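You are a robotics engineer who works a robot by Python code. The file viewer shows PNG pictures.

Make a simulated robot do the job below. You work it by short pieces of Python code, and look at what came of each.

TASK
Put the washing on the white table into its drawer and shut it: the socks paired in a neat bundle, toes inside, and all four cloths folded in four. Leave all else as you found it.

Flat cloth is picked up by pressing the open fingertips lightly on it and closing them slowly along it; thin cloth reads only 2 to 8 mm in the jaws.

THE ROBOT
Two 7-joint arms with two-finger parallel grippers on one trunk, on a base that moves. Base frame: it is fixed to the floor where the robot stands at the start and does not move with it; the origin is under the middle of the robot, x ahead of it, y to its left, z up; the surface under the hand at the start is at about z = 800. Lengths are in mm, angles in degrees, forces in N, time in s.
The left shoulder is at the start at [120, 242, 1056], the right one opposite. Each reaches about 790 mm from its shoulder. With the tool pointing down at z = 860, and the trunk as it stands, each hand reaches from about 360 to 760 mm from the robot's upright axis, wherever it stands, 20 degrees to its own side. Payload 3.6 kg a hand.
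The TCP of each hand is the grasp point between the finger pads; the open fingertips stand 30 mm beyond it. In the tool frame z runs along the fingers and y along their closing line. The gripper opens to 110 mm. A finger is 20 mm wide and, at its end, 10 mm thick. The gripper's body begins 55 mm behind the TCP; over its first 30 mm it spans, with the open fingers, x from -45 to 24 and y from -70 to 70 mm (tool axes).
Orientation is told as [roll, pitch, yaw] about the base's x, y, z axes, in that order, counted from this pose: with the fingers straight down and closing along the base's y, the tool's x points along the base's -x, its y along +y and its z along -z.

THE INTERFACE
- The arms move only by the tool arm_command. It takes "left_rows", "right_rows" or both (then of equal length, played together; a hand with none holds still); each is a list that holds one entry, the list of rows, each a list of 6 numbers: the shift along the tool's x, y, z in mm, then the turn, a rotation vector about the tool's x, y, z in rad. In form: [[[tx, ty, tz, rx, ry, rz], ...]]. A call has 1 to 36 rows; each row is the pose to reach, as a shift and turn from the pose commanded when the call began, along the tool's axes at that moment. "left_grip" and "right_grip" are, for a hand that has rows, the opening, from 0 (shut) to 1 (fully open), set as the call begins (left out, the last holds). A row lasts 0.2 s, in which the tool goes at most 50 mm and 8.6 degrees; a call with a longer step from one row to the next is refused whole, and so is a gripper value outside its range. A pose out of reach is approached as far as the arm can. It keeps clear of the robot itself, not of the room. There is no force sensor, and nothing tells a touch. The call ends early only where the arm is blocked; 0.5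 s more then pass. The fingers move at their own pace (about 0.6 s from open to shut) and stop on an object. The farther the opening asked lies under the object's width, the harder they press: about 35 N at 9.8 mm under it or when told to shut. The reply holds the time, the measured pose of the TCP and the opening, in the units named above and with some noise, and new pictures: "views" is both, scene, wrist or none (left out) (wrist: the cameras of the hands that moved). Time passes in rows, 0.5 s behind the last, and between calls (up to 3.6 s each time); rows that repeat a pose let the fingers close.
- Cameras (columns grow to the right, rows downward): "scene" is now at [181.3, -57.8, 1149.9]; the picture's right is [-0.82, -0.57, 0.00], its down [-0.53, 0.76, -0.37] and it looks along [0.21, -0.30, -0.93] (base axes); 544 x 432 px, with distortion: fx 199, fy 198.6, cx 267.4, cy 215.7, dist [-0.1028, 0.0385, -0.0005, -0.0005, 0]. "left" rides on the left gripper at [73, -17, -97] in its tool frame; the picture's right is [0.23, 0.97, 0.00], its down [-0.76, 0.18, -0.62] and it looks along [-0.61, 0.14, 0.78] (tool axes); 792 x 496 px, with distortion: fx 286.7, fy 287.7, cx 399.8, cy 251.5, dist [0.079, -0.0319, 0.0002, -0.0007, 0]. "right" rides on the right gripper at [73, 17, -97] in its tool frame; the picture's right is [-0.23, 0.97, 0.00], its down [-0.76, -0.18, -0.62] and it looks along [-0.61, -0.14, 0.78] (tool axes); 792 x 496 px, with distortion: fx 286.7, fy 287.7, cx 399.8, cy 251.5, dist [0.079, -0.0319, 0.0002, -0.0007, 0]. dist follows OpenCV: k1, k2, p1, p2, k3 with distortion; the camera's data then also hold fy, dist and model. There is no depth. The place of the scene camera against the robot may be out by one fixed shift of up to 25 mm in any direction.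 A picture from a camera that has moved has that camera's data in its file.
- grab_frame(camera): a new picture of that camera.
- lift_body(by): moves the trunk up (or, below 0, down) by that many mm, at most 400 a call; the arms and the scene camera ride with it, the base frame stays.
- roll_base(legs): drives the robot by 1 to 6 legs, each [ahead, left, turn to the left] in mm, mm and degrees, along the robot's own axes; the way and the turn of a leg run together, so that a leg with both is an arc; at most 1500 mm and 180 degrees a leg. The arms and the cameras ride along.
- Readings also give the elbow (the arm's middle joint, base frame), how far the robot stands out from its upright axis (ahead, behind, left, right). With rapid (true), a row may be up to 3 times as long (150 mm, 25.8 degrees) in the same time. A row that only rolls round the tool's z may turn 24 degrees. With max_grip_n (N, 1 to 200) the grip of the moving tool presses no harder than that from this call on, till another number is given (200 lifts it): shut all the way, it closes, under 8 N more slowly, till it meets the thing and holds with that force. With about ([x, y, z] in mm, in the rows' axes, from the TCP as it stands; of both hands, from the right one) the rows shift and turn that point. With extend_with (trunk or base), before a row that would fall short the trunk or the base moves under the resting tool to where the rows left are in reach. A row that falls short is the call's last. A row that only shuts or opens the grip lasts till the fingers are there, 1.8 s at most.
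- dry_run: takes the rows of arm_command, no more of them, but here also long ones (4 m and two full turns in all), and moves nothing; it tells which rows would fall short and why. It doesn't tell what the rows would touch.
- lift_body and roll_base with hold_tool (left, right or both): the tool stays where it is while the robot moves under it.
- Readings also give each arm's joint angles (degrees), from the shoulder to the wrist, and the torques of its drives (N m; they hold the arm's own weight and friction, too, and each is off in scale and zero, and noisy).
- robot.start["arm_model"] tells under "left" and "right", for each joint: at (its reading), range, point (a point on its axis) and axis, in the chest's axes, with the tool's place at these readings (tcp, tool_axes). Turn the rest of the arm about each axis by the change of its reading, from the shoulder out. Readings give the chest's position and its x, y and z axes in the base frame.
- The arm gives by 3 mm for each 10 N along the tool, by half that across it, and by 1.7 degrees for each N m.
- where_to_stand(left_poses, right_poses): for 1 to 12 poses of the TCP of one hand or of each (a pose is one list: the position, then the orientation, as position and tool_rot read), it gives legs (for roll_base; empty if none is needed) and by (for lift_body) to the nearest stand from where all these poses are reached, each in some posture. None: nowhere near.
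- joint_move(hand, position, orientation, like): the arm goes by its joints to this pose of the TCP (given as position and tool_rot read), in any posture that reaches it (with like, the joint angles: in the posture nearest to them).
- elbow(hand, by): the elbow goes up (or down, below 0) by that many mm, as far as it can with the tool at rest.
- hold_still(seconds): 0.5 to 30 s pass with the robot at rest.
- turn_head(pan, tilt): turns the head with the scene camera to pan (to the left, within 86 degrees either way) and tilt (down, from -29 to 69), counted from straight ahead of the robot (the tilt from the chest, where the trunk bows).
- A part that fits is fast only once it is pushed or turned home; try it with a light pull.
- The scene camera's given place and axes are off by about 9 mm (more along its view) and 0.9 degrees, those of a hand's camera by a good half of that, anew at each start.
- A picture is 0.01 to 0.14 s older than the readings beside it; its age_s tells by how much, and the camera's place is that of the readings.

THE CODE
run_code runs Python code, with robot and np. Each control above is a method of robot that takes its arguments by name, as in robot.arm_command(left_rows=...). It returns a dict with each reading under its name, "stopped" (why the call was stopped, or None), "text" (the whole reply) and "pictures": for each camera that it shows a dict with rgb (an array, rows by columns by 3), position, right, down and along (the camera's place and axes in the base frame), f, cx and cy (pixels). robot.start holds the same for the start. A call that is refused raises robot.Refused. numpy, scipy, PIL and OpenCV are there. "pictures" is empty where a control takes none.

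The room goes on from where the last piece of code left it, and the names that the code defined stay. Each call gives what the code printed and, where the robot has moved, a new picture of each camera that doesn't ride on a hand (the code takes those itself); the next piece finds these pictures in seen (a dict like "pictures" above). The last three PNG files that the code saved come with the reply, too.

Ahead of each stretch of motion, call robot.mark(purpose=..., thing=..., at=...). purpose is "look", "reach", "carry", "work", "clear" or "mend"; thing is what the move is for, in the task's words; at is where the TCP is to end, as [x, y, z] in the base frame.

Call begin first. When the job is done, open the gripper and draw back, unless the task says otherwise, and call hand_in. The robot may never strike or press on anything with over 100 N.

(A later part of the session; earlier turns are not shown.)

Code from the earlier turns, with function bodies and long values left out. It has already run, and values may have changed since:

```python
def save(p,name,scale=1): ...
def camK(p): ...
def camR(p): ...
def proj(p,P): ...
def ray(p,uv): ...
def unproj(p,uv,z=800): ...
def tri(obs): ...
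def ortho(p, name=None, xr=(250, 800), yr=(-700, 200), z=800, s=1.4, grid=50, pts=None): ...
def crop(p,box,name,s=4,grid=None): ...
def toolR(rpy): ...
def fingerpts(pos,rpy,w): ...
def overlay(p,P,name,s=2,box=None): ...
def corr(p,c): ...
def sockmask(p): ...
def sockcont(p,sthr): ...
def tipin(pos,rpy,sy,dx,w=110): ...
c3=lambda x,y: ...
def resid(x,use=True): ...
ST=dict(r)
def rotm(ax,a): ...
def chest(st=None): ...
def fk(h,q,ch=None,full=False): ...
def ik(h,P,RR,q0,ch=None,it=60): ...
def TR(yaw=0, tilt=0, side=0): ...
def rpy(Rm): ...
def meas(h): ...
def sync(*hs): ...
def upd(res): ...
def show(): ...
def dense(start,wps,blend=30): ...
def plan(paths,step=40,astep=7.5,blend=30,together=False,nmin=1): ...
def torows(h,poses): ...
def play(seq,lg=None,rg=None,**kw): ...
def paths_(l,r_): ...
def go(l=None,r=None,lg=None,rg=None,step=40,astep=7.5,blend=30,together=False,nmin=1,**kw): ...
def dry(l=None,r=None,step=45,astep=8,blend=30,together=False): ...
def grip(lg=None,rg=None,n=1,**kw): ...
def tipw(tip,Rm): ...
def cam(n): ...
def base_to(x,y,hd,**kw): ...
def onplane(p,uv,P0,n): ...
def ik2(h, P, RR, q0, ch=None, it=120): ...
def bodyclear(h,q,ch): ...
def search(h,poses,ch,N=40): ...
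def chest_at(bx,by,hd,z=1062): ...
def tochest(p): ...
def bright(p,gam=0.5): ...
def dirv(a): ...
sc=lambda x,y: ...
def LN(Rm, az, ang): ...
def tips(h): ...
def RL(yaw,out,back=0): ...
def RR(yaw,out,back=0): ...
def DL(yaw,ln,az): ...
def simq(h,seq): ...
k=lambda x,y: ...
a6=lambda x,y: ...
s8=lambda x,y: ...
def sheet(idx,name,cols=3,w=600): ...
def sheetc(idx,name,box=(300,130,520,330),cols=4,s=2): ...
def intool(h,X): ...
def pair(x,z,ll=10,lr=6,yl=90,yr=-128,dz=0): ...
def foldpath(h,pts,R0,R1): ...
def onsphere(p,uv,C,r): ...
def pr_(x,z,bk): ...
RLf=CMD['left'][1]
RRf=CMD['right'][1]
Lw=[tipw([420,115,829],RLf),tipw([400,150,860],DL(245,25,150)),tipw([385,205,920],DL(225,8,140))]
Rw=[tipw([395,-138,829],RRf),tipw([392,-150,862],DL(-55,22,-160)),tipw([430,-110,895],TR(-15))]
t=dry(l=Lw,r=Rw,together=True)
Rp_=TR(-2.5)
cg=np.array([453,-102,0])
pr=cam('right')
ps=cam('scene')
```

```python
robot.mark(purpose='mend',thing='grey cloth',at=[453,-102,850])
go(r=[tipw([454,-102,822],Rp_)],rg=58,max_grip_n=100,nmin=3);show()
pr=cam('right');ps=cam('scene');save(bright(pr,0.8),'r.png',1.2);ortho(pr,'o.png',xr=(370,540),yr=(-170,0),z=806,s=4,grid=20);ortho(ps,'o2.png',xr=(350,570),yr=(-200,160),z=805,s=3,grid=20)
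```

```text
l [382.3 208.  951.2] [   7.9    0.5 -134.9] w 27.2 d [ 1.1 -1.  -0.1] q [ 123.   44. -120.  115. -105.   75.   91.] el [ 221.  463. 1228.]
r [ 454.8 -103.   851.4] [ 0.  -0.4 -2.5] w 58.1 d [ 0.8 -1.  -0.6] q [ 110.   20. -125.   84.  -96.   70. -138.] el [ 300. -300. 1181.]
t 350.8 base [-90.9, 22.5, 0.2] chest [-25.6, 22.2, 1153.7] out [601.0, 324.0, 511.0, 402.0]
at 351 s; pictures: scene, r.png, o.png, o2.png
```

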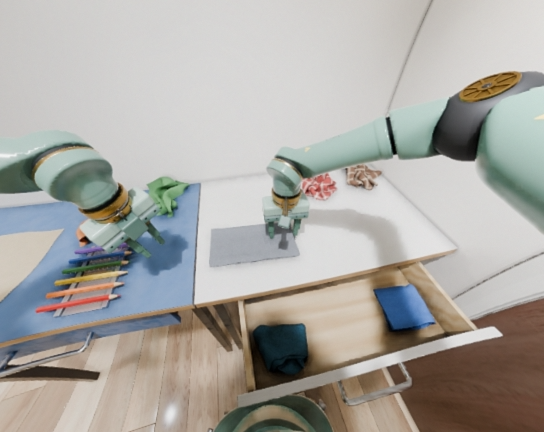

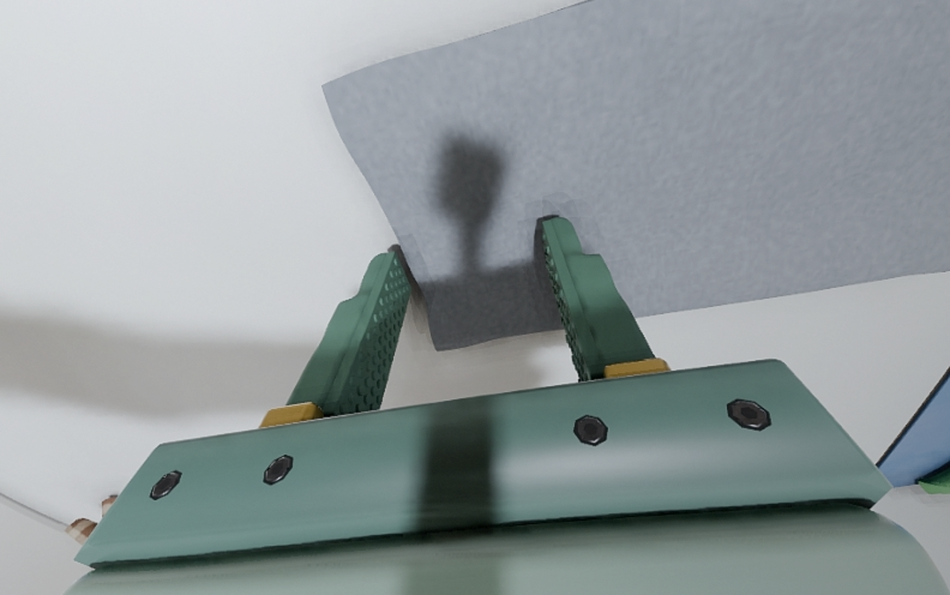

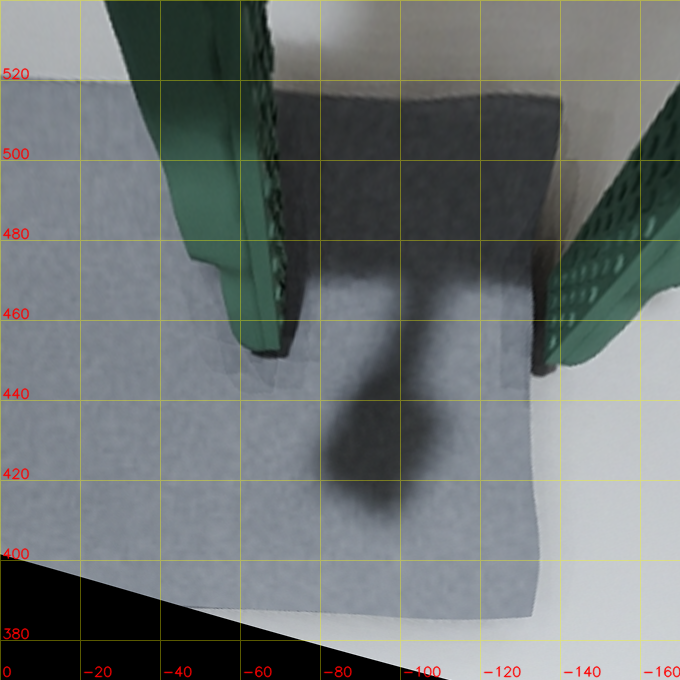

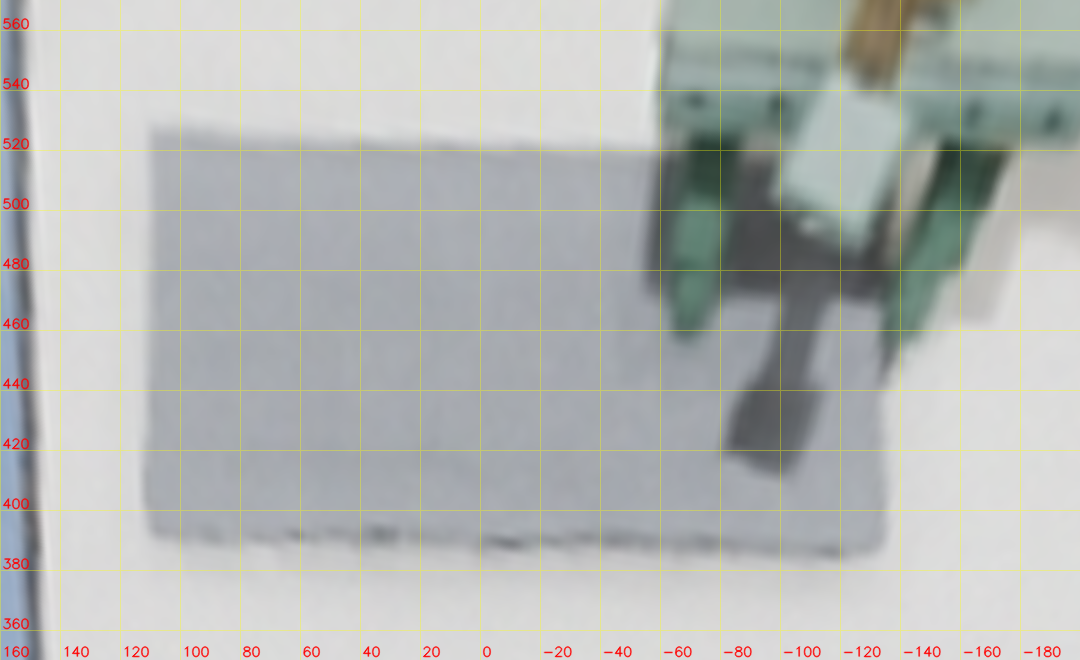

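```python
cg=np.array([451,-92,0])
go(r=[tipw(cg+[0,0,815],Rp_),tipw(cg+[0,0,802],Rp_)],step=12,blend=4);show()
grip(rg=0,max_grip_n=7.5);print(ST['right_grip_width'])
grip(rg=0,max_grip_n=20);print(ST['right_grip_width'])
pr=cam('right');ps=cam('scene');save(bright(pr,0.8),'r.png',1.2);ortho(ps,'o2.png',xr=(350,570),yr=(-200,160),z=805,s=3,grid=20)
```

```text
l [382.7 208.  951.9] [   7.9    0.6 -134.9] w 27.2 d [ 1.5 -1.   0.6] q [ 123.   44. -120.  115. -105.   75.   91.] el [ 221.  463. 1228.]
r [451.5 -91.3 836.2] [-0.1 -0.5 -2.6] w 58.1 d [0.5 0.7 4.2] q [ 107.   18. -125.   83.  -97.   68. -136.] el [ 300. -291. 1172.]
t 351.9 base [-90.9, 22.4, 0.2] chest [-26.1, 21.7, 1153.9] out [598.0, 324.0, 511.0, 393.0]
17.7
11.5
at 356 s; pictures: scene, r.png, o2.png
```

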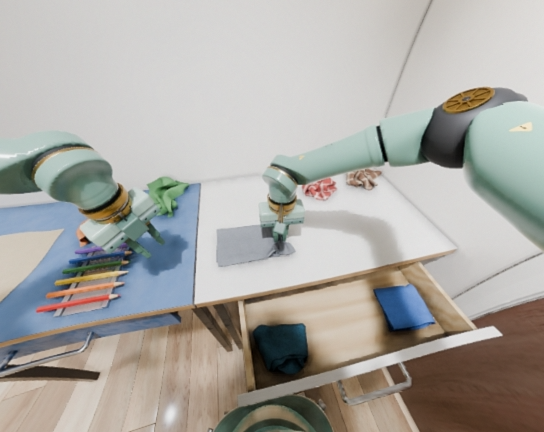

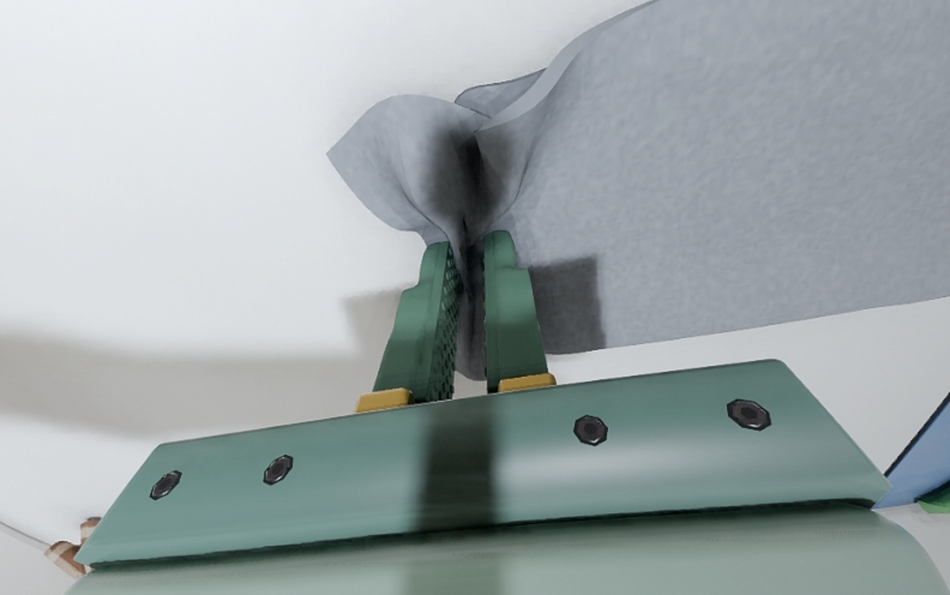

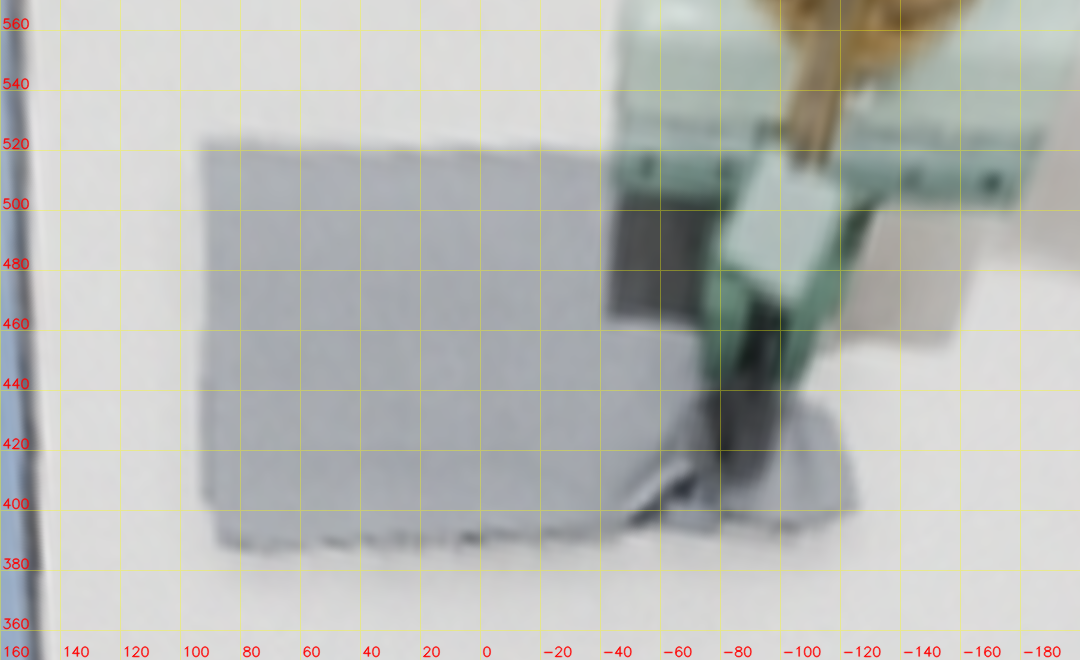

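```python
robot.mark(purpose='work',thing='grey cloth',at=[449,-125,900])
go(r=[tipw([450,-140,824],Rp_),tipw([449,-152,848],Rp_),tipw([450,-122,870],LN(Rp_,88,6))],step=22,blend=12)
show()
pr=cam('right');ps=cam('scene');save(bright(pr,0.8),'r.png',1.2);crop(ps,(205,170,345,300),'s.png',6,10);ortho(ps,'o2.png',xr=(350,570),yr=(-200,160),z=805,s=3,grid=20)
```

```text
l [383.1 208.2 951.8] [   7.9    0.5 -134.9] w 27.2 d [ 1.9 -0.8  0.5] q [ 123.   44. -120.  115. -105.   75.   91.] el [ 221.  463. 1228.]
r [ 449.5 -119.4  899.7] [-6.  -0.1 -2.6] w 7.0 d [-0.6 -0.5 -0.1] q [ 117.   20. -127.   87.  -96.   78. -140.] el [ 290. -300. 1218.]
t 357.9 base [-90.9, 22.5, 0.2] chest [-24.9, 23.2, 1154.4] out [598.0, 324.0, 512.0, 401.0]
at 358 s; pictures: scene, r.png, s.png, o2.png
```

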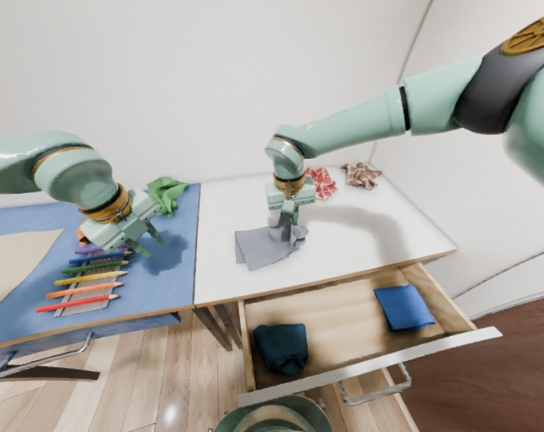

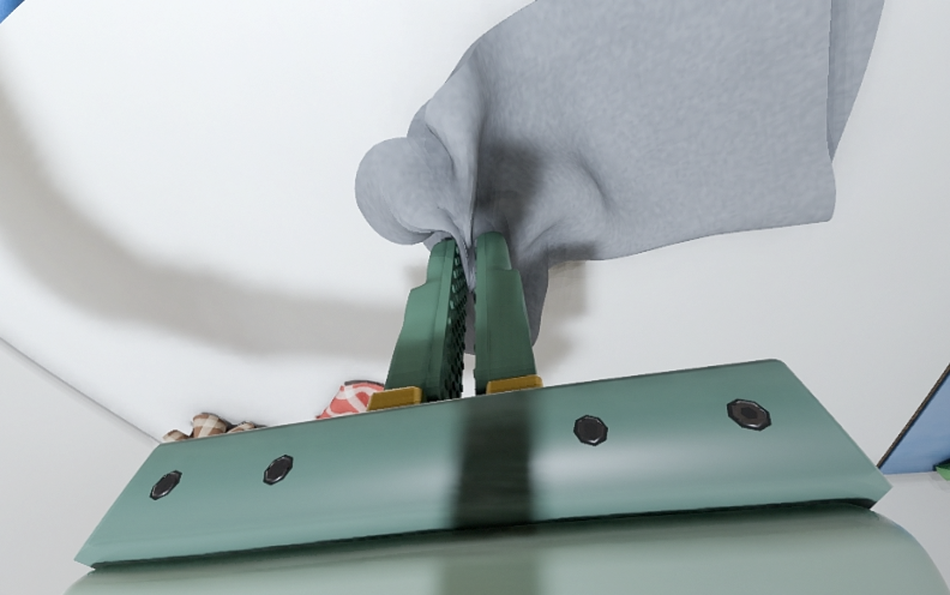

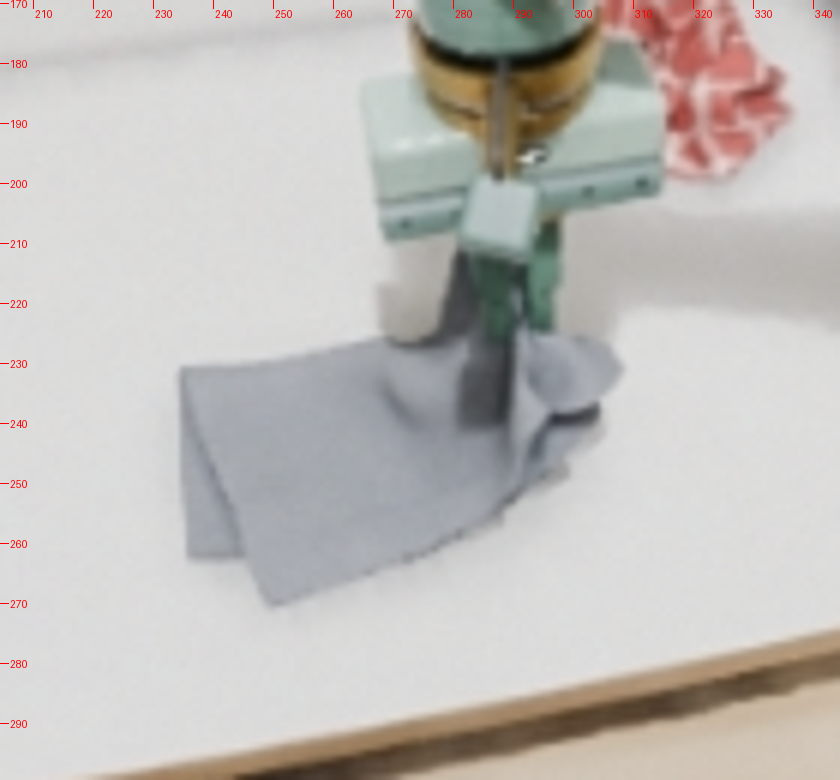

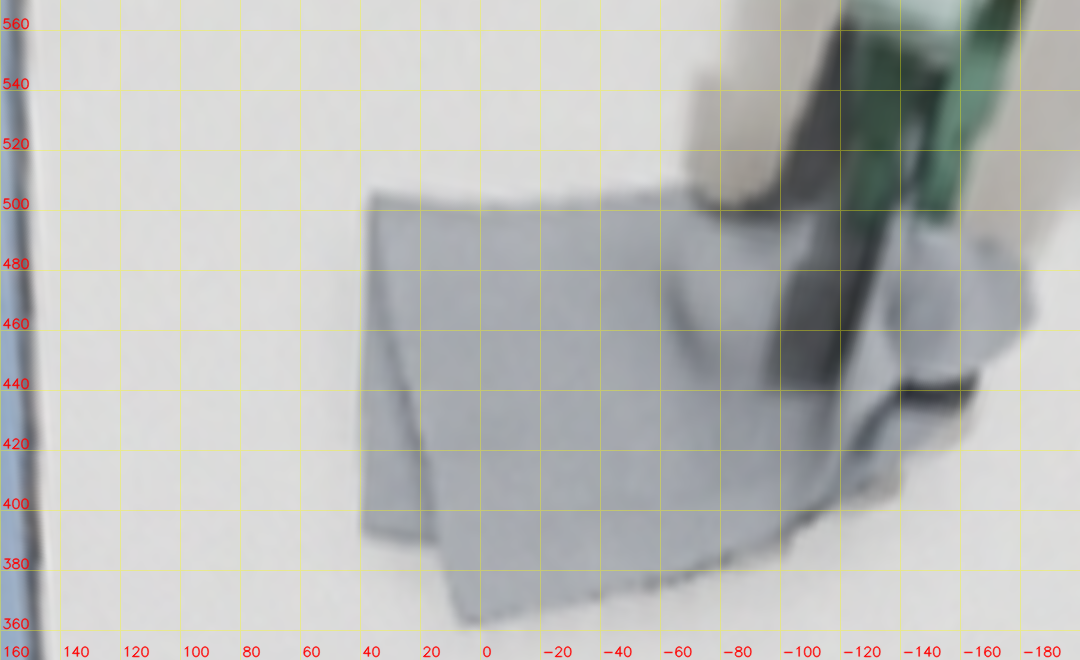

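```python
sync()
for y in (-50,-150):
  for yaw,ln,az_ in [(-90,55,180),(-70,55,-160),(-60,55,-150),(-45,55,-135),(-90,45,180),(-90,65,180)]:
    Rm=DL(yaw,ln,az_)
    print(y,yaw,ln,az_,end=' ')
    dry(r=[tipw([400,y-60,900],DL(-45,25,-130)),tipw([260,y,815],Rm),tipw([298,y,800],Rm)])
```

```text
-50 -90 55 180 15 rows: right hand would fall short: row 10, 11, 12, 13, 14, 15 (row 10: joint 5 at its end (1 is at the shoulder); short by 20.0 mm and 5.0 degrees; the last pose is in reach with the trunk moved by 50.0 mm; with extend_with the robot looks for a place from which the rows are in reach)
-50 -70 55 -160 14 rows: right hand would fall short: row 10, 11, 12, 13, 14 (row 10: joint 5 at its end (1 is at the shoulder); short by 20.0 mm and 4.0 degrees; another posture of the arm reaches the last pose; with extend_with the robot looks for a place from which the rows are in reach)
-50 -60 55 -150 13 rows: right hand would fall short: row 10, 11, 12, 13 (row 10: joint 5 at its end (1 is at the shoulder); short by 35.0 mm and 6.0 degrees; another posture of the arm reaches the last pose; with extend_with the robot looks for a place from which the rows are in reach)
-50 -45 55 -135 13 rows: right hand would fall short: row 10, 11, 12, 13 (row 10: joint 5 at its end (1 is at the shoulder); short by 16.0 mm and 3.0 degrees; another posture of the arm reaches the last pose; with extend_with the robot looks for a place from which the rows are in reach)
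-50 -90 45 180 15 rows: right hand would fall short: row 11, 12, 13, 14, 15 (row 11: joint 5 at its end (1 is at the shoulder); short by 30.0 mm and 8.0 degrees; another posture of the arm reaches the last pose; with extend_with the robot looks for a place from which the rows are in reach)
-50 -90 65 180 16 rows: right hand would fall short: row 10, 11, 12, 13, 14, 15, 16 (row 10: joint 5 at its end (1 is at the shoulder); short by 17.0 mm and 5.0 degrees; the last pose is in reach with the trunk moved by 50.0 mm; with extend_with the robot looks for a place from which the rows are in reach)
-150 -90 55 180 15 rows: right hand would fall short: row 10, 11, 12, 13, 14, 15 (row 10: joint 5 at its end (1 is at the shoulder); short by 10.0 mm and 3.0 degrees; another posture of the arm reaches the last pose; with extend_with the robot looks for a place from which the rows are in reach)
-150 -70 55 -160 14 rows: right hand would fall short: row 11, 12, 13, 14 (row 11: joint 4, 5 at its end (1 is at the shoulder); short by 35.0 mm and 7.0 degrees; another posture of the arm reaches the last pose; with extend_with the robot looks for a place from which the rows are in reach)
-150 -60 55 -150 13 rows: right hand would fall short: row 10, 11, 12, 13 (row 10: joint 5 at its end (1 is at the shoulder); short by 9.0 mm and 2.0 degrees; another posture of the arm reaches the last pose; with extend_with the robot looks for a place from which the rows are in reach)
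-150 -45 55 -135 13 rows: every row is in reach
-150 -90 45 180 15 rows: right hand would fall short: row 11, 12, 13, 14, 15 (row 11: joint 4, 5 at its end (1 is at the shoulder); short by 23.0 mm and 6.0 degrees; another posture of the arm reaches the last pose; with extend_with the robot looks for a place from which the rows are in reach)
-150 -90 65 180 16 rows: right hand would fall short: row 10, 11, 12, 13, 14, 15, 16 (row 10: joint 5 at its end (1 is at the shoulder); short by 6.0 mm and 2.0 degrees; another posture of the arm reaches the last pose; with extend_with the robot looks for a place from which the rows are in reach)
at 358 s; pictures: scene
```

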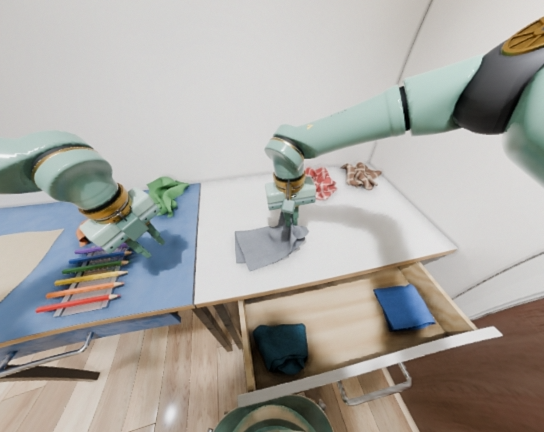

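```python
robot.mark(purpose='mend',thing='grey cloth',at=[420,-90,1160])
Rw=[tipw([440,-110,1000],TR(-25)),tipw([420,-90,1130],TR(-60))]
t=dry(r=Rw)
if 'every row' in t:
    go(r=Rw,step=40,max_grip_n=25);show()
```

```text
9 rows: every row is in reach
l [383.2 208.2 951.5] [   7.8    0.5 -134.7] w 27.2 d [ 0.1  0.  -0.3] q [ 123.   43. -120.  115. -105.   75.   91.] el [ 223.  462. 1230.]
r [ 419.3  -88.5 1159.9] [  0.3  -0.2 -59.8] w 6.9 d [-0.7  1.5 -0.1] q [ 144.   20. -119.   84.  -82.  104. -101.] el [ 220. -304. 1351.]
t 360.2 base [-90.9, 22.5, 0.2] chest [-24.9, 23.2, 1154.9] out [570.0, 324.0, 511.0, 402.0]
at 360 s; pictures: scene
```

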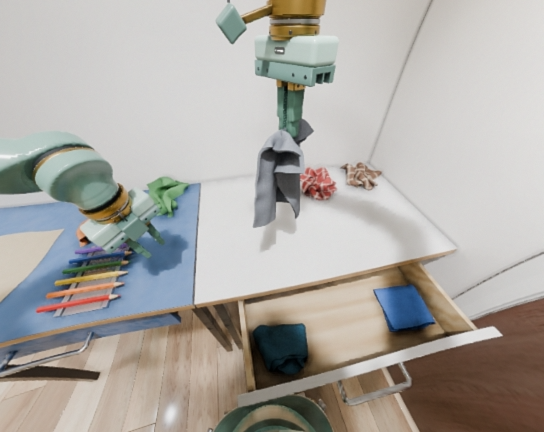

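```python
ps=cam('scene');pr=cam('right');pl=cam('left')
crop(bright(ps,0.9),(220,100,360,280),'s.png',5,10);crop(bright(pr,0.8),(260,10,540,300),'r.png',3.2,10);save(bright(pl,0.9),'l.png',1.2)
```

```text
at 362 s; pictures: s.png, r.png, l.png
```

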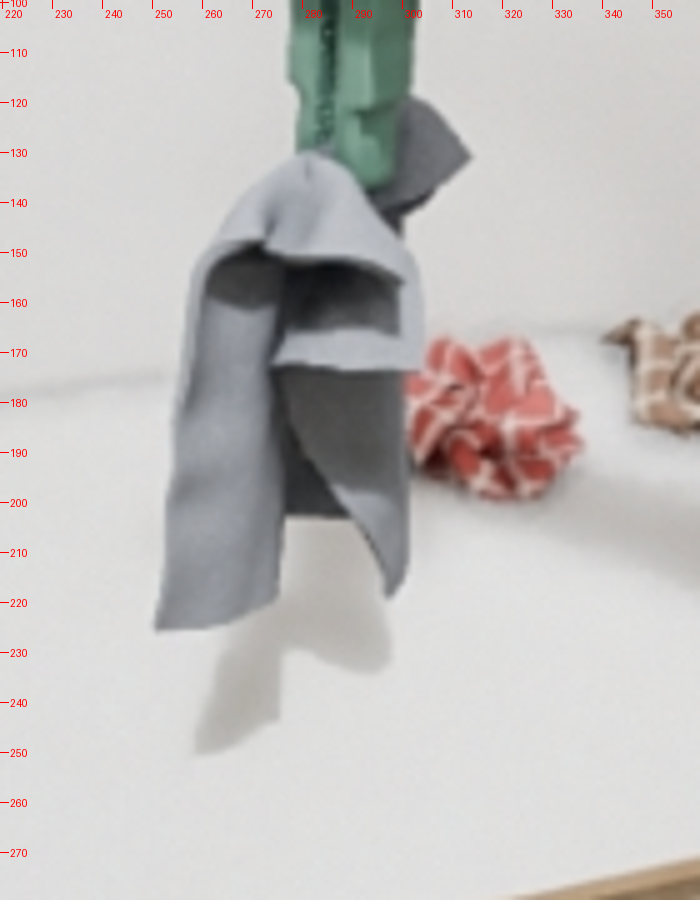

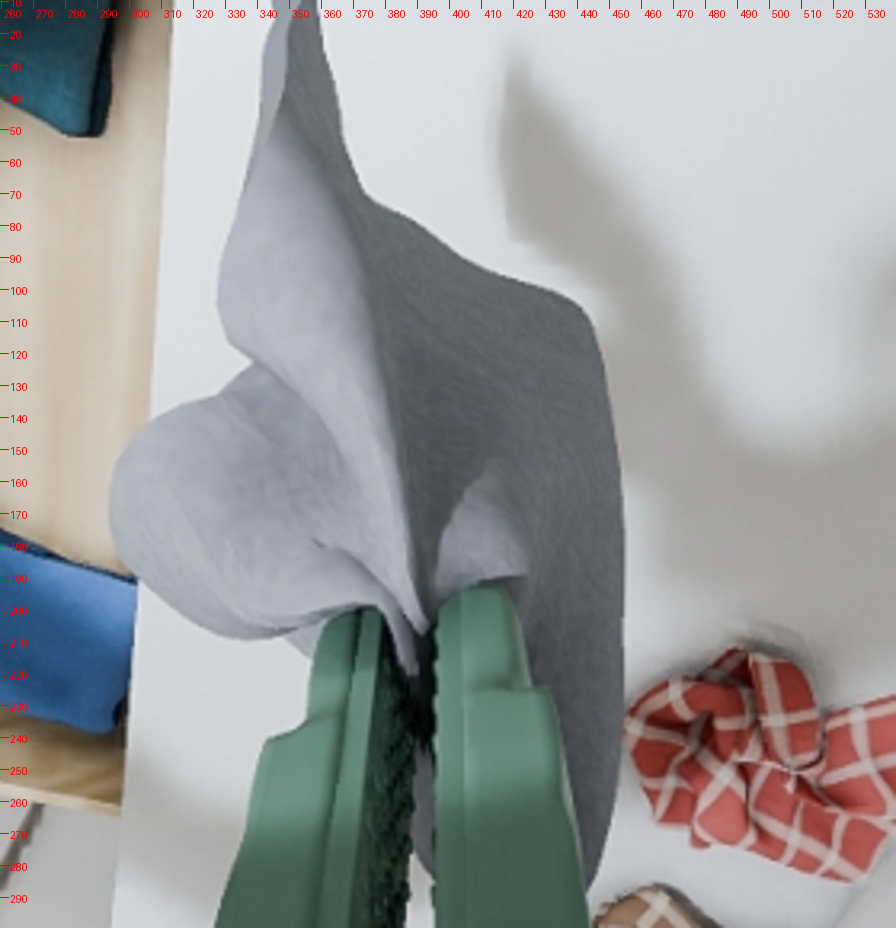

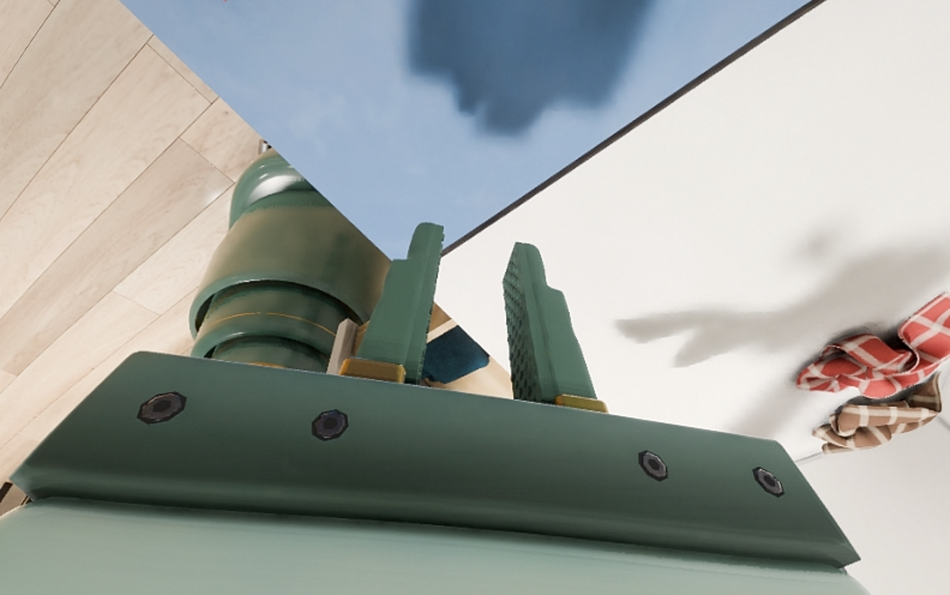

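```python
C=np.array(ST['right_position'])-[0,0,30]
crop(bright(pr,0.8),(300,0,420,100),'r.png',6,10)
print(tri([(ps,(250.5,225.5)),(pr,(352,-12))]))
for r in (180,195):
    X,D=onsphere(ps,(250.5,225.5),C,r);print(X.round(),D>0,proj(pr,X[None]).round())
print(tri([(ps,(275,219)),(pr,(374,72))]))
```

```text
(array([367.3, -11. , 970.9]), [1.759527648915154, 1.7595276489151483])
[359.  -9. 980.] True [[339. -26.]]
[381. -10. 956.] True [[374.  -8.]]
(array([392.6, -61.3, 953.5]), [3.1433260010667383, 3.143326001066728])
at 362 s; pictures: r.png
```

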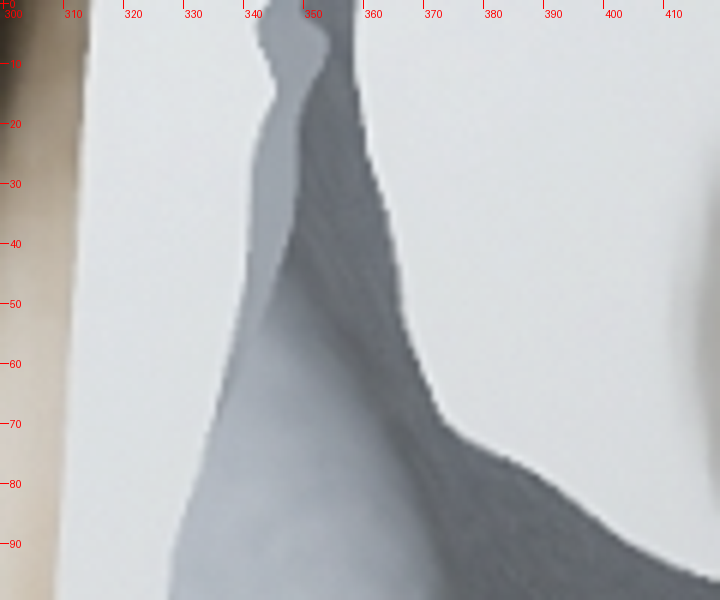

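```python
B=np.array([368,-11,970.]);az=115;RLg=DL(az,68,az)
pre=B-RLg[:,2]*60+RLg[:,0]*8
robot.mark(purpose='reach',thing='grey cloth',at=[float(v) for v in pre-30*RLg[:,2]])
Lw=[tipw([365,130,965],DL(170,35,125)),tipw(pre,RLg)]
t=dry(l=Lw)
if 'every row' in t:
    go(l=Lw,lg=36,astep=8.3,max_grip_n=25);show()
    ps=cam('scene');pl=cam('left')
    crop(bright(ps,0.9),(180,100,320,280),'s.png',5,10);crop(bright(pl,0.8),(260,0,540,280),'l.png',3.2,10)
```

```text
16 rows: every row is in reach
l [ 333.1   60.4 1008.3] [ -1.5  67.7 113.7] w 36.3 d [-0.9 -1.5 -2.8] q [  96.   53. -102.  136. -160.   27.   48.] el [ 196.  499. 1127.]
r [ 418.8  -89.4 1158.1] [  0.3  -0.3 -60.1] w 6.9 d [-1.2  0.6 -1.9] q [ 144.   20. -119.   84.  -82.  104. -100.] el [ 222. -304. 1352.]
t 365.4 base [-90.9, 22.5, 0.2] chest [-25.3, 23.2, 1154.7] out [569.0, 324.0, 542.0, 403.0]
at 366 s; pictures: scene, s.png, l.png
```

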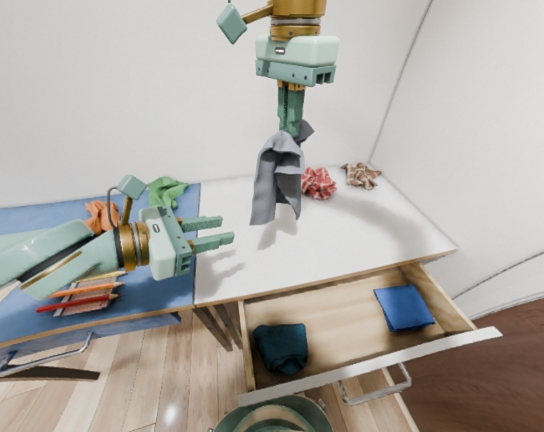

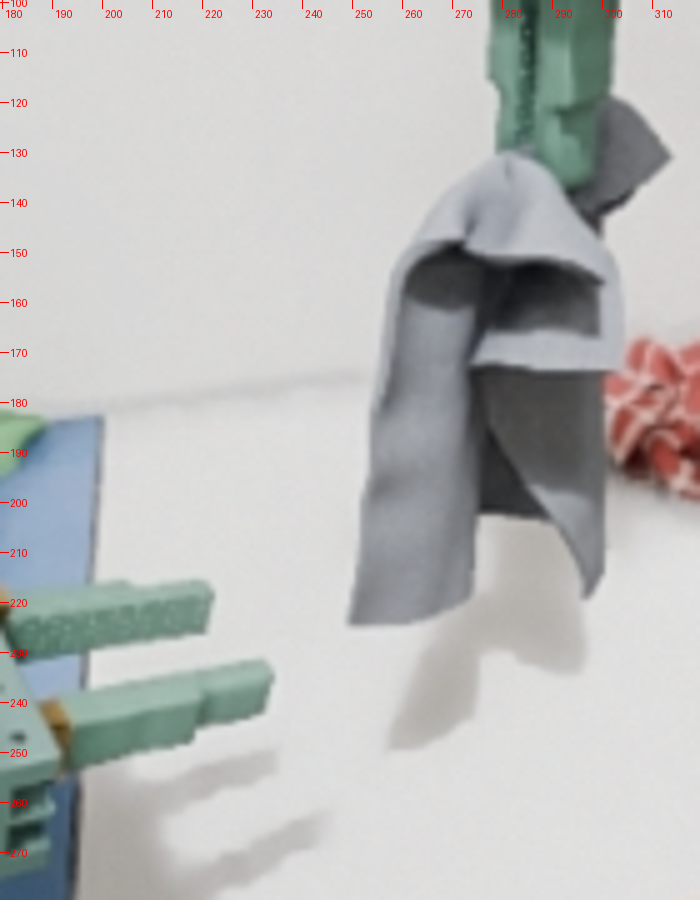

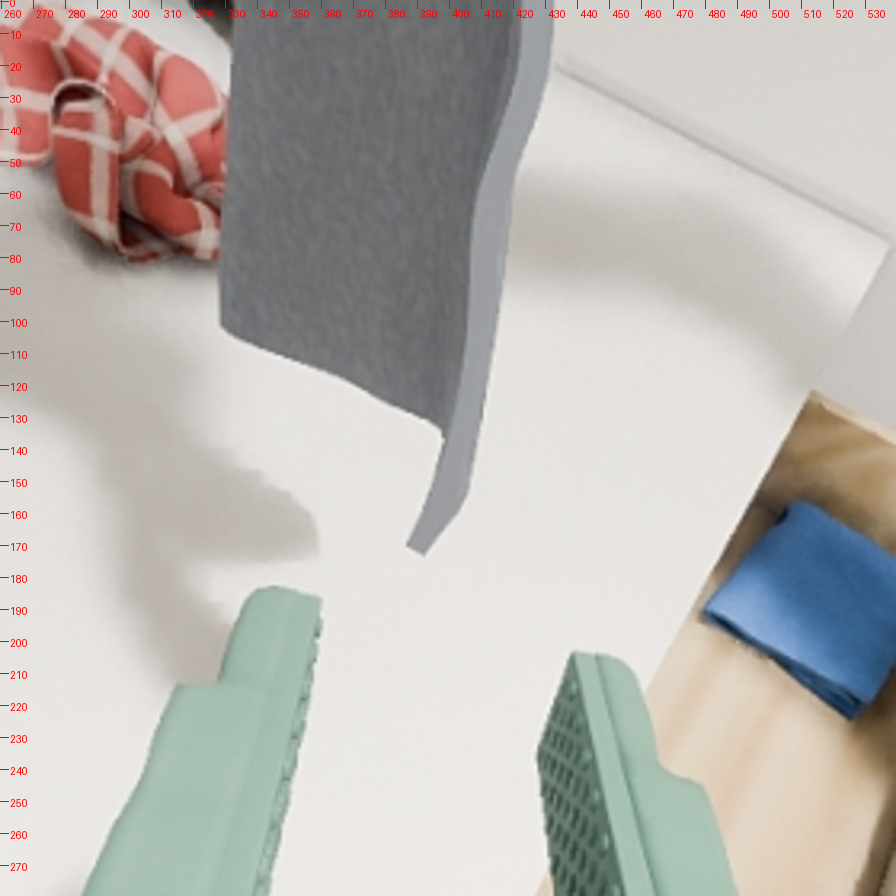

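```python
B,e=tri([(pl,(390,171)),(ps,(249.5,224))]);print(B.round(1),e)
print(tri([(pl,(398,135)),(ps,(268,223))]))
az=112;RLg=DL(az,68,az)
tgt=B+RLg[:,2]*19+RLg[:,0]*11+np.array([-2,-1,0])
robot.mark(purpose='reach',thing='grey cloth',at=[float(v) for v in tgt-30*RLg[:,2]])
go(l=[tipw(tgt,RLg)],step=24);show()
ps=cam('scene');pl=cam('left')
crop(bright(ps,0.9),(200,170,310,260),'s.png',6,10);crop(bright(pl,0.8),(290,100,500,310),'l.png',3.5,10)
```

```text
[369.8  -8.3 974.8] [1.6722157150782921, 1.672215715078461]
(array([383. , -48.6, 963.1]), [6.484433680824131, 6.484433680824104])
l [364.   -2.2 985.6] [  0.2  67.8 112.6] w 36.3 d [-1.6  1.4 -3.5] q [  85.   40.  -92.  124. -152.   29.   35.] el [ 239.  445. 1078.]
r [ 418.8  -89.4 1158.2] [  0.3  -0.3 -60.1] w 6.9 d [-1.2  0.6 -1.8] q [ 144.   20. -119.   84.  -82.  104. -100.] el [ 222. -304. 1352.]
t 366.9 base [-90.9, 22.5, 0.2] chest [-25.3, 23.2, 1154.8] out [569.0, 324.0, 481.0, 403.0]
at 367 s; pictures: scene, s.png, l.png
```

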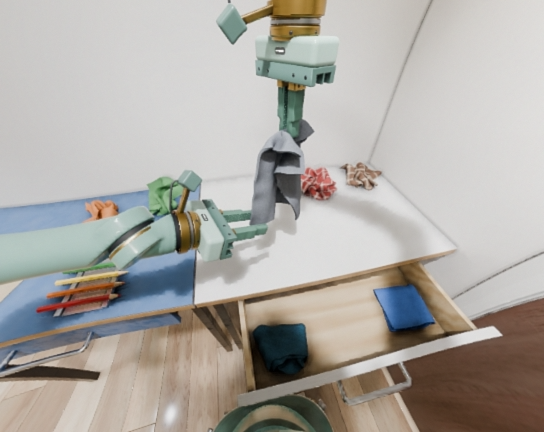

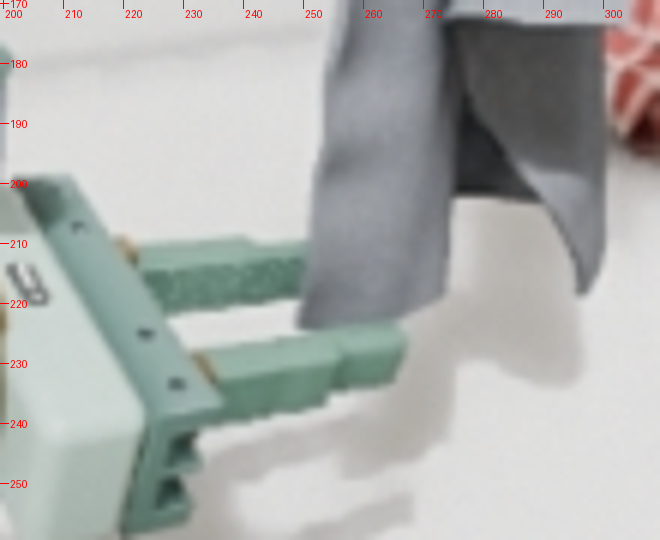

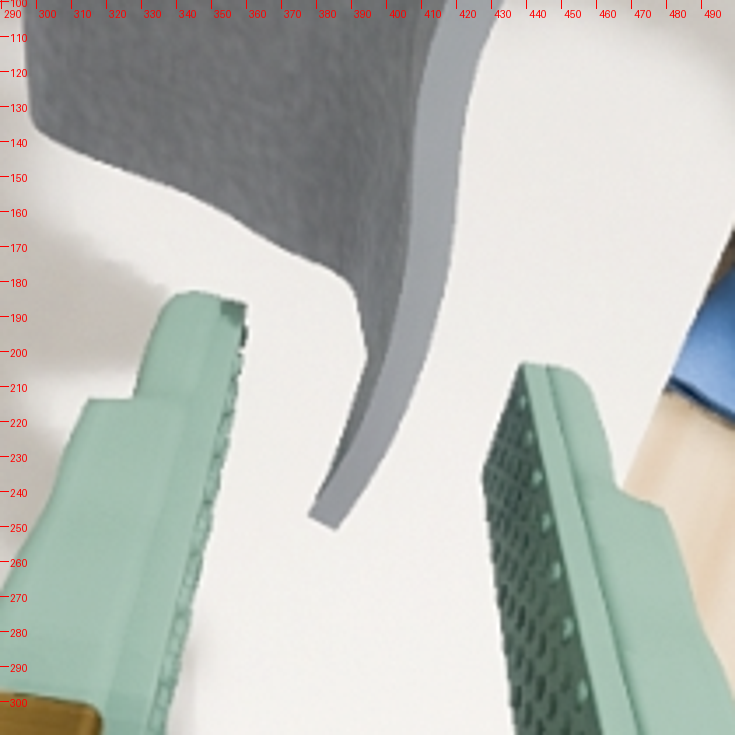

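```python
X,e=tri([(pl,(382,249)),(ps,(249.5,224))]);print('tip in tool',intool('left',X).round(1),e)
grip(lg=0,max_grip_n=25);print(ST['left_grip_width'])
if ST['left_grip_width']>2:
    robot.mark(purpose='mend',thing='grey cloth',at=[420,50,1195])
    go(l=[tipw([402,42,1110],DL(105,36,105))],r=[tipw([430,-122,1135],TR(-65))],step=36)
    grip(rg=40,max_grip_n=100)
    Lw=[tipw([420,50,1165],TR(100))];Rw=[tipw([420,-165,1140],DL(-75,12,-100)),tipw([375,-175,1030],DL(-105,50,-110))]
    t=dry(l=Lw,r=Rw)
    if 'every row' in t: go(l=Lw,r=Rw,step=36)
show()
```

```text
tip in tool [-7.8 -3.6 12.4] [1.6320745705276487, 1.6320745705277027]
3.2
9 rows: every row is in reach
l [ 419.5   48.7 1194.8] [ -0.3  -0.2 100.3] w 3.1 d [-0.5 -1.3 -0.2] q [ 144.    5. -115.   67.  -80.  112.  -63.] el [ 228.  263. 1355.]
r [ 366.4 -196.6 1048.8] [   6.1   49.5 -102.5] w 39.9 d [-0.7 -0.  -0.5] q [ 127.   76. -116.  122.  -70.   50.  -56.] el [  91. -515. 1184.]
t 374.3 base [-90.9, 22.5, 0.2] chest [-24.8, 23.0, 1153.9] out [570.0, 324.0, 317.0, 608.0]
at 374 s; pictures: scene
```

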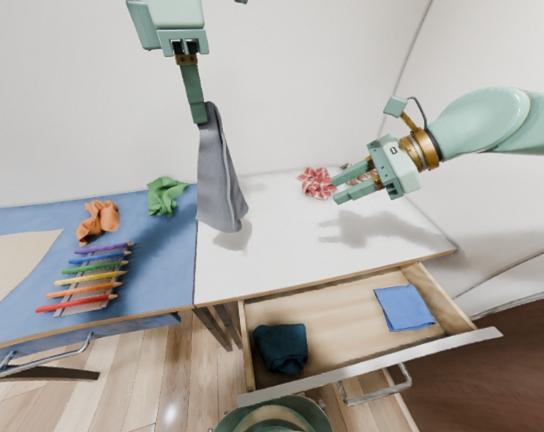

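```python
ps=cam('scene');pr=cam('right');pl=cam('left')
crop(bright(ps,0.9),(160,90,300,270),'s.png',5,10);crop(bright(pl,0.8),(280,0,540,300),'l.png',3,10);save(bright(pr,0.8),'r.png',1.2)
```

```text
at 376 s; pictures: s.png, l.png, r.png
```

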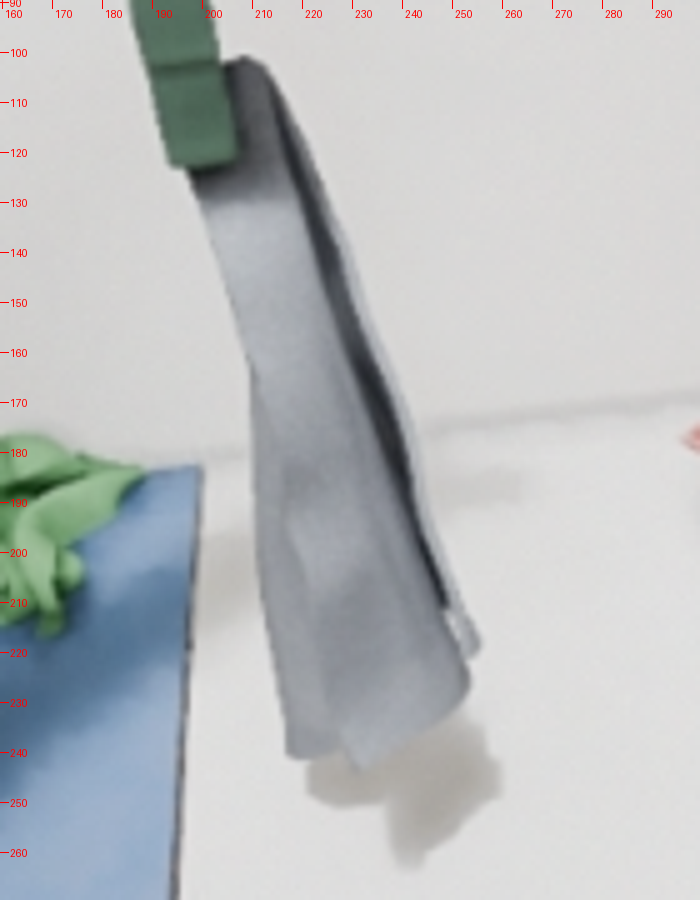

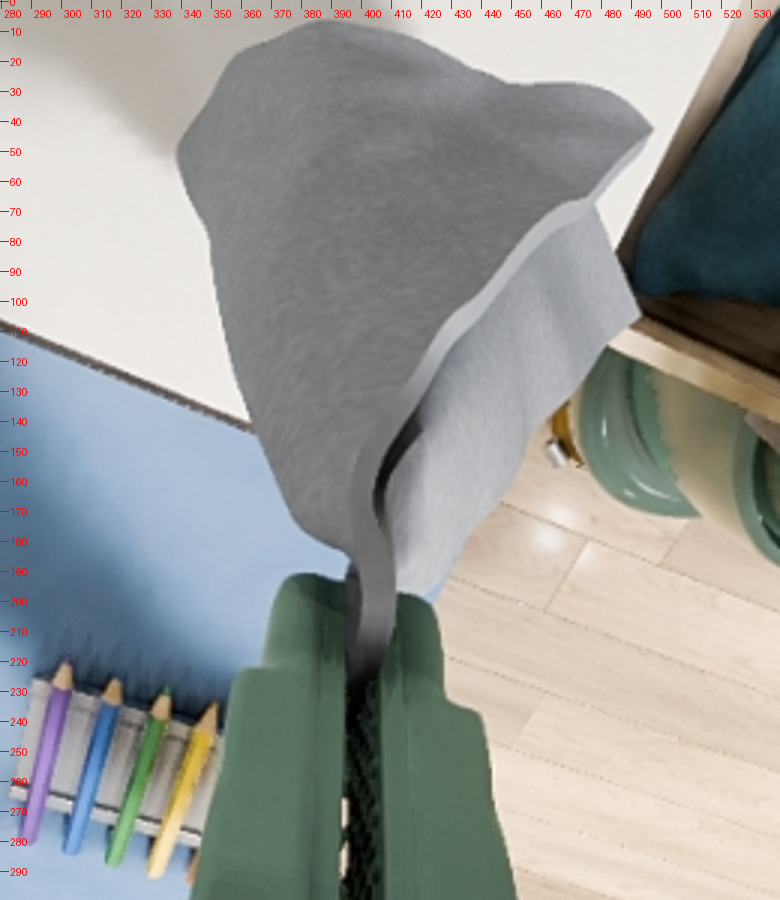

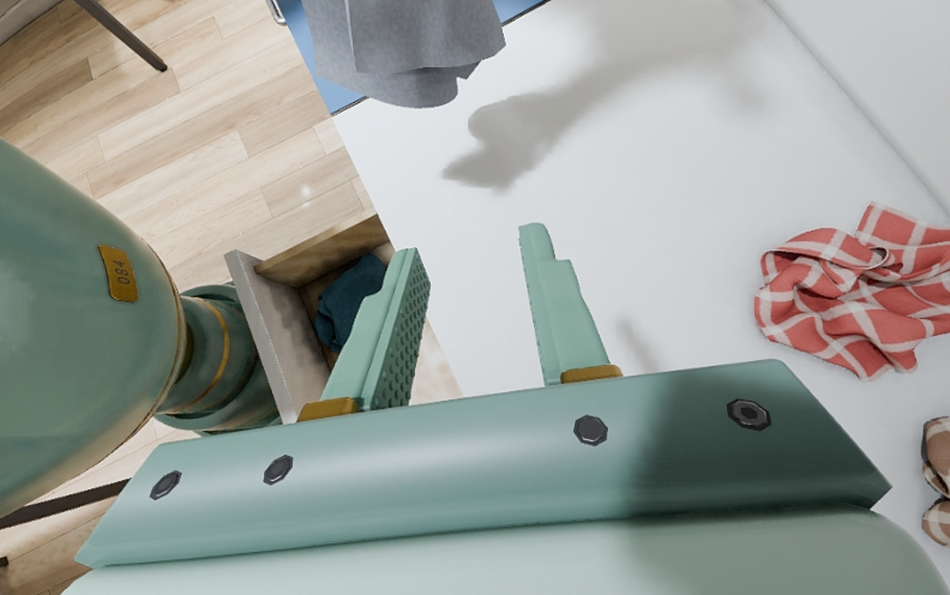

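```python
B,e=tri([(pl,(497,43)),(ps,(254.5,220)),(pr,(297.5,58))]);print('B',B.round(1),np.round(e,1))
print('A',*[np.round(v,1) for v in tri([(pl,(493,105)),(ps,(231,243))])])
print('edge',*[np.round(v,1) for v in tri([(pl,(450,28)),(pr,(335,58))])])
print('edge',*[np.round(v,1) for v in tri([(pl,(478,29)),(pr,(312,60))])])
print('edge',*[np.round(v,1) for v in tri([(pl,(388,7)),(pr,(400,48))])])
crop(bright(pr,0.8),(240,0,440,110),'r.png',5,10)
```

```text
B [366.9 -24.5 988.6] [8.3 6.7 2.7]
A [335.5  20.1 962.8] [11.8 11.8]
edge [399.3 -24.5 976.8] [8.1 8.1]
edge [381.7 -32.7 991. ] [6.9 6.9]
edge [453.7 -15.6 950.2] [6.7 6.7]
at 376 s; pictures: r.png
```

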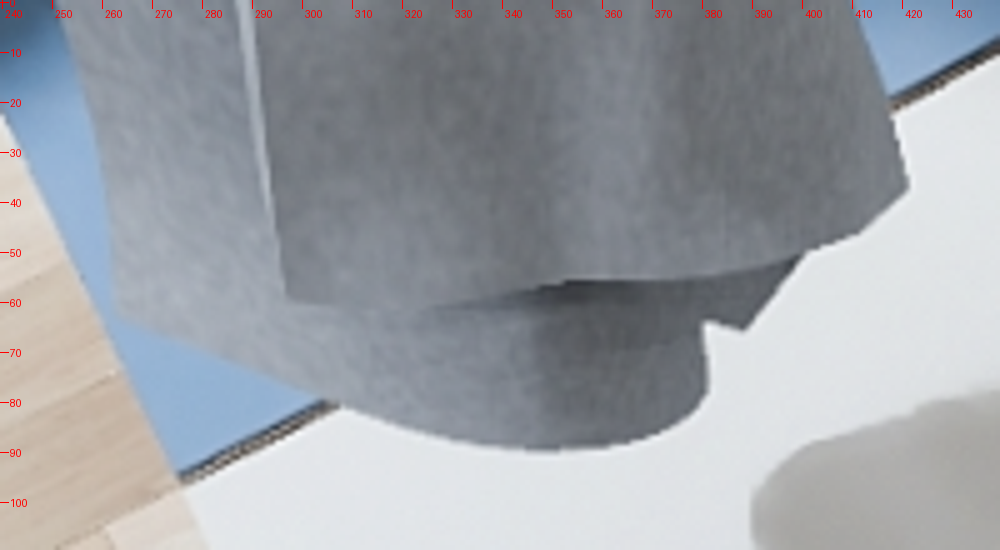

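```python
Pl_=np.array([385,58,1165.]);Bexp=np.array([425,-23,988.])
az=-116;RRg=DL(az,68,az);pre=Bexp-RRg[:,2]*70+RRg[:,0]*5
robot.mark(purpose='reach',thing='grey cloth',at=[float(v) for v in pre-30*RRg[:,2]])
Lw=[tipw(Pl_,TR(164))];Rw=[tipw(pre,RRg)]
t=dry(l=Lw,r=Rw)
if 'every row' in t:
    go(l=Lw,r=Rw,rg=34,max_grip_n=25);show()
```

```text
9 rows: every row is in reach
l [ 385.9   55.4 1192.4] [ -0.4   0.1 164.2] w 3.1 d [ 0.9 -2.6 -2.6] q [ 149.    8. -117.   79.  -73.  105.    8.] el [ 208.  285. 1376.]
r [ 386.2 -103.6 1029.1] [   0.3   68.  -115.7] w 33.7 d [ 1.   1.1 -1. ] q [ 118.   65. -122.  127.  -68.    7.  -29.] el [ 147. -487. 1188.]
t 378.2 base [-90.9, 22.5, 0.2] chest [-25.7, 21.5, 1155.7] out [576.0, 324.0, 335.0, 585.0]
at 378 s; pictures: scene
```

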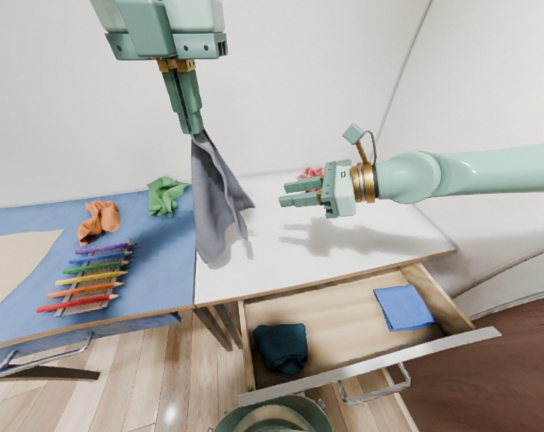

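```python
ps=cam('scene');pr=cam('right');pl=cam('left')
crop(bright(ps,0.9),(160,110,310,280),'s.png',5,10);crop(bright(pl,0.8),(300,0,600,260),'l.png',3,10);crop(bright(pr,0.8),(260,0,540,260),'r.png',3.5,10)
```

```text
at 380 s; pictures: s.png, l.png, r.png
```

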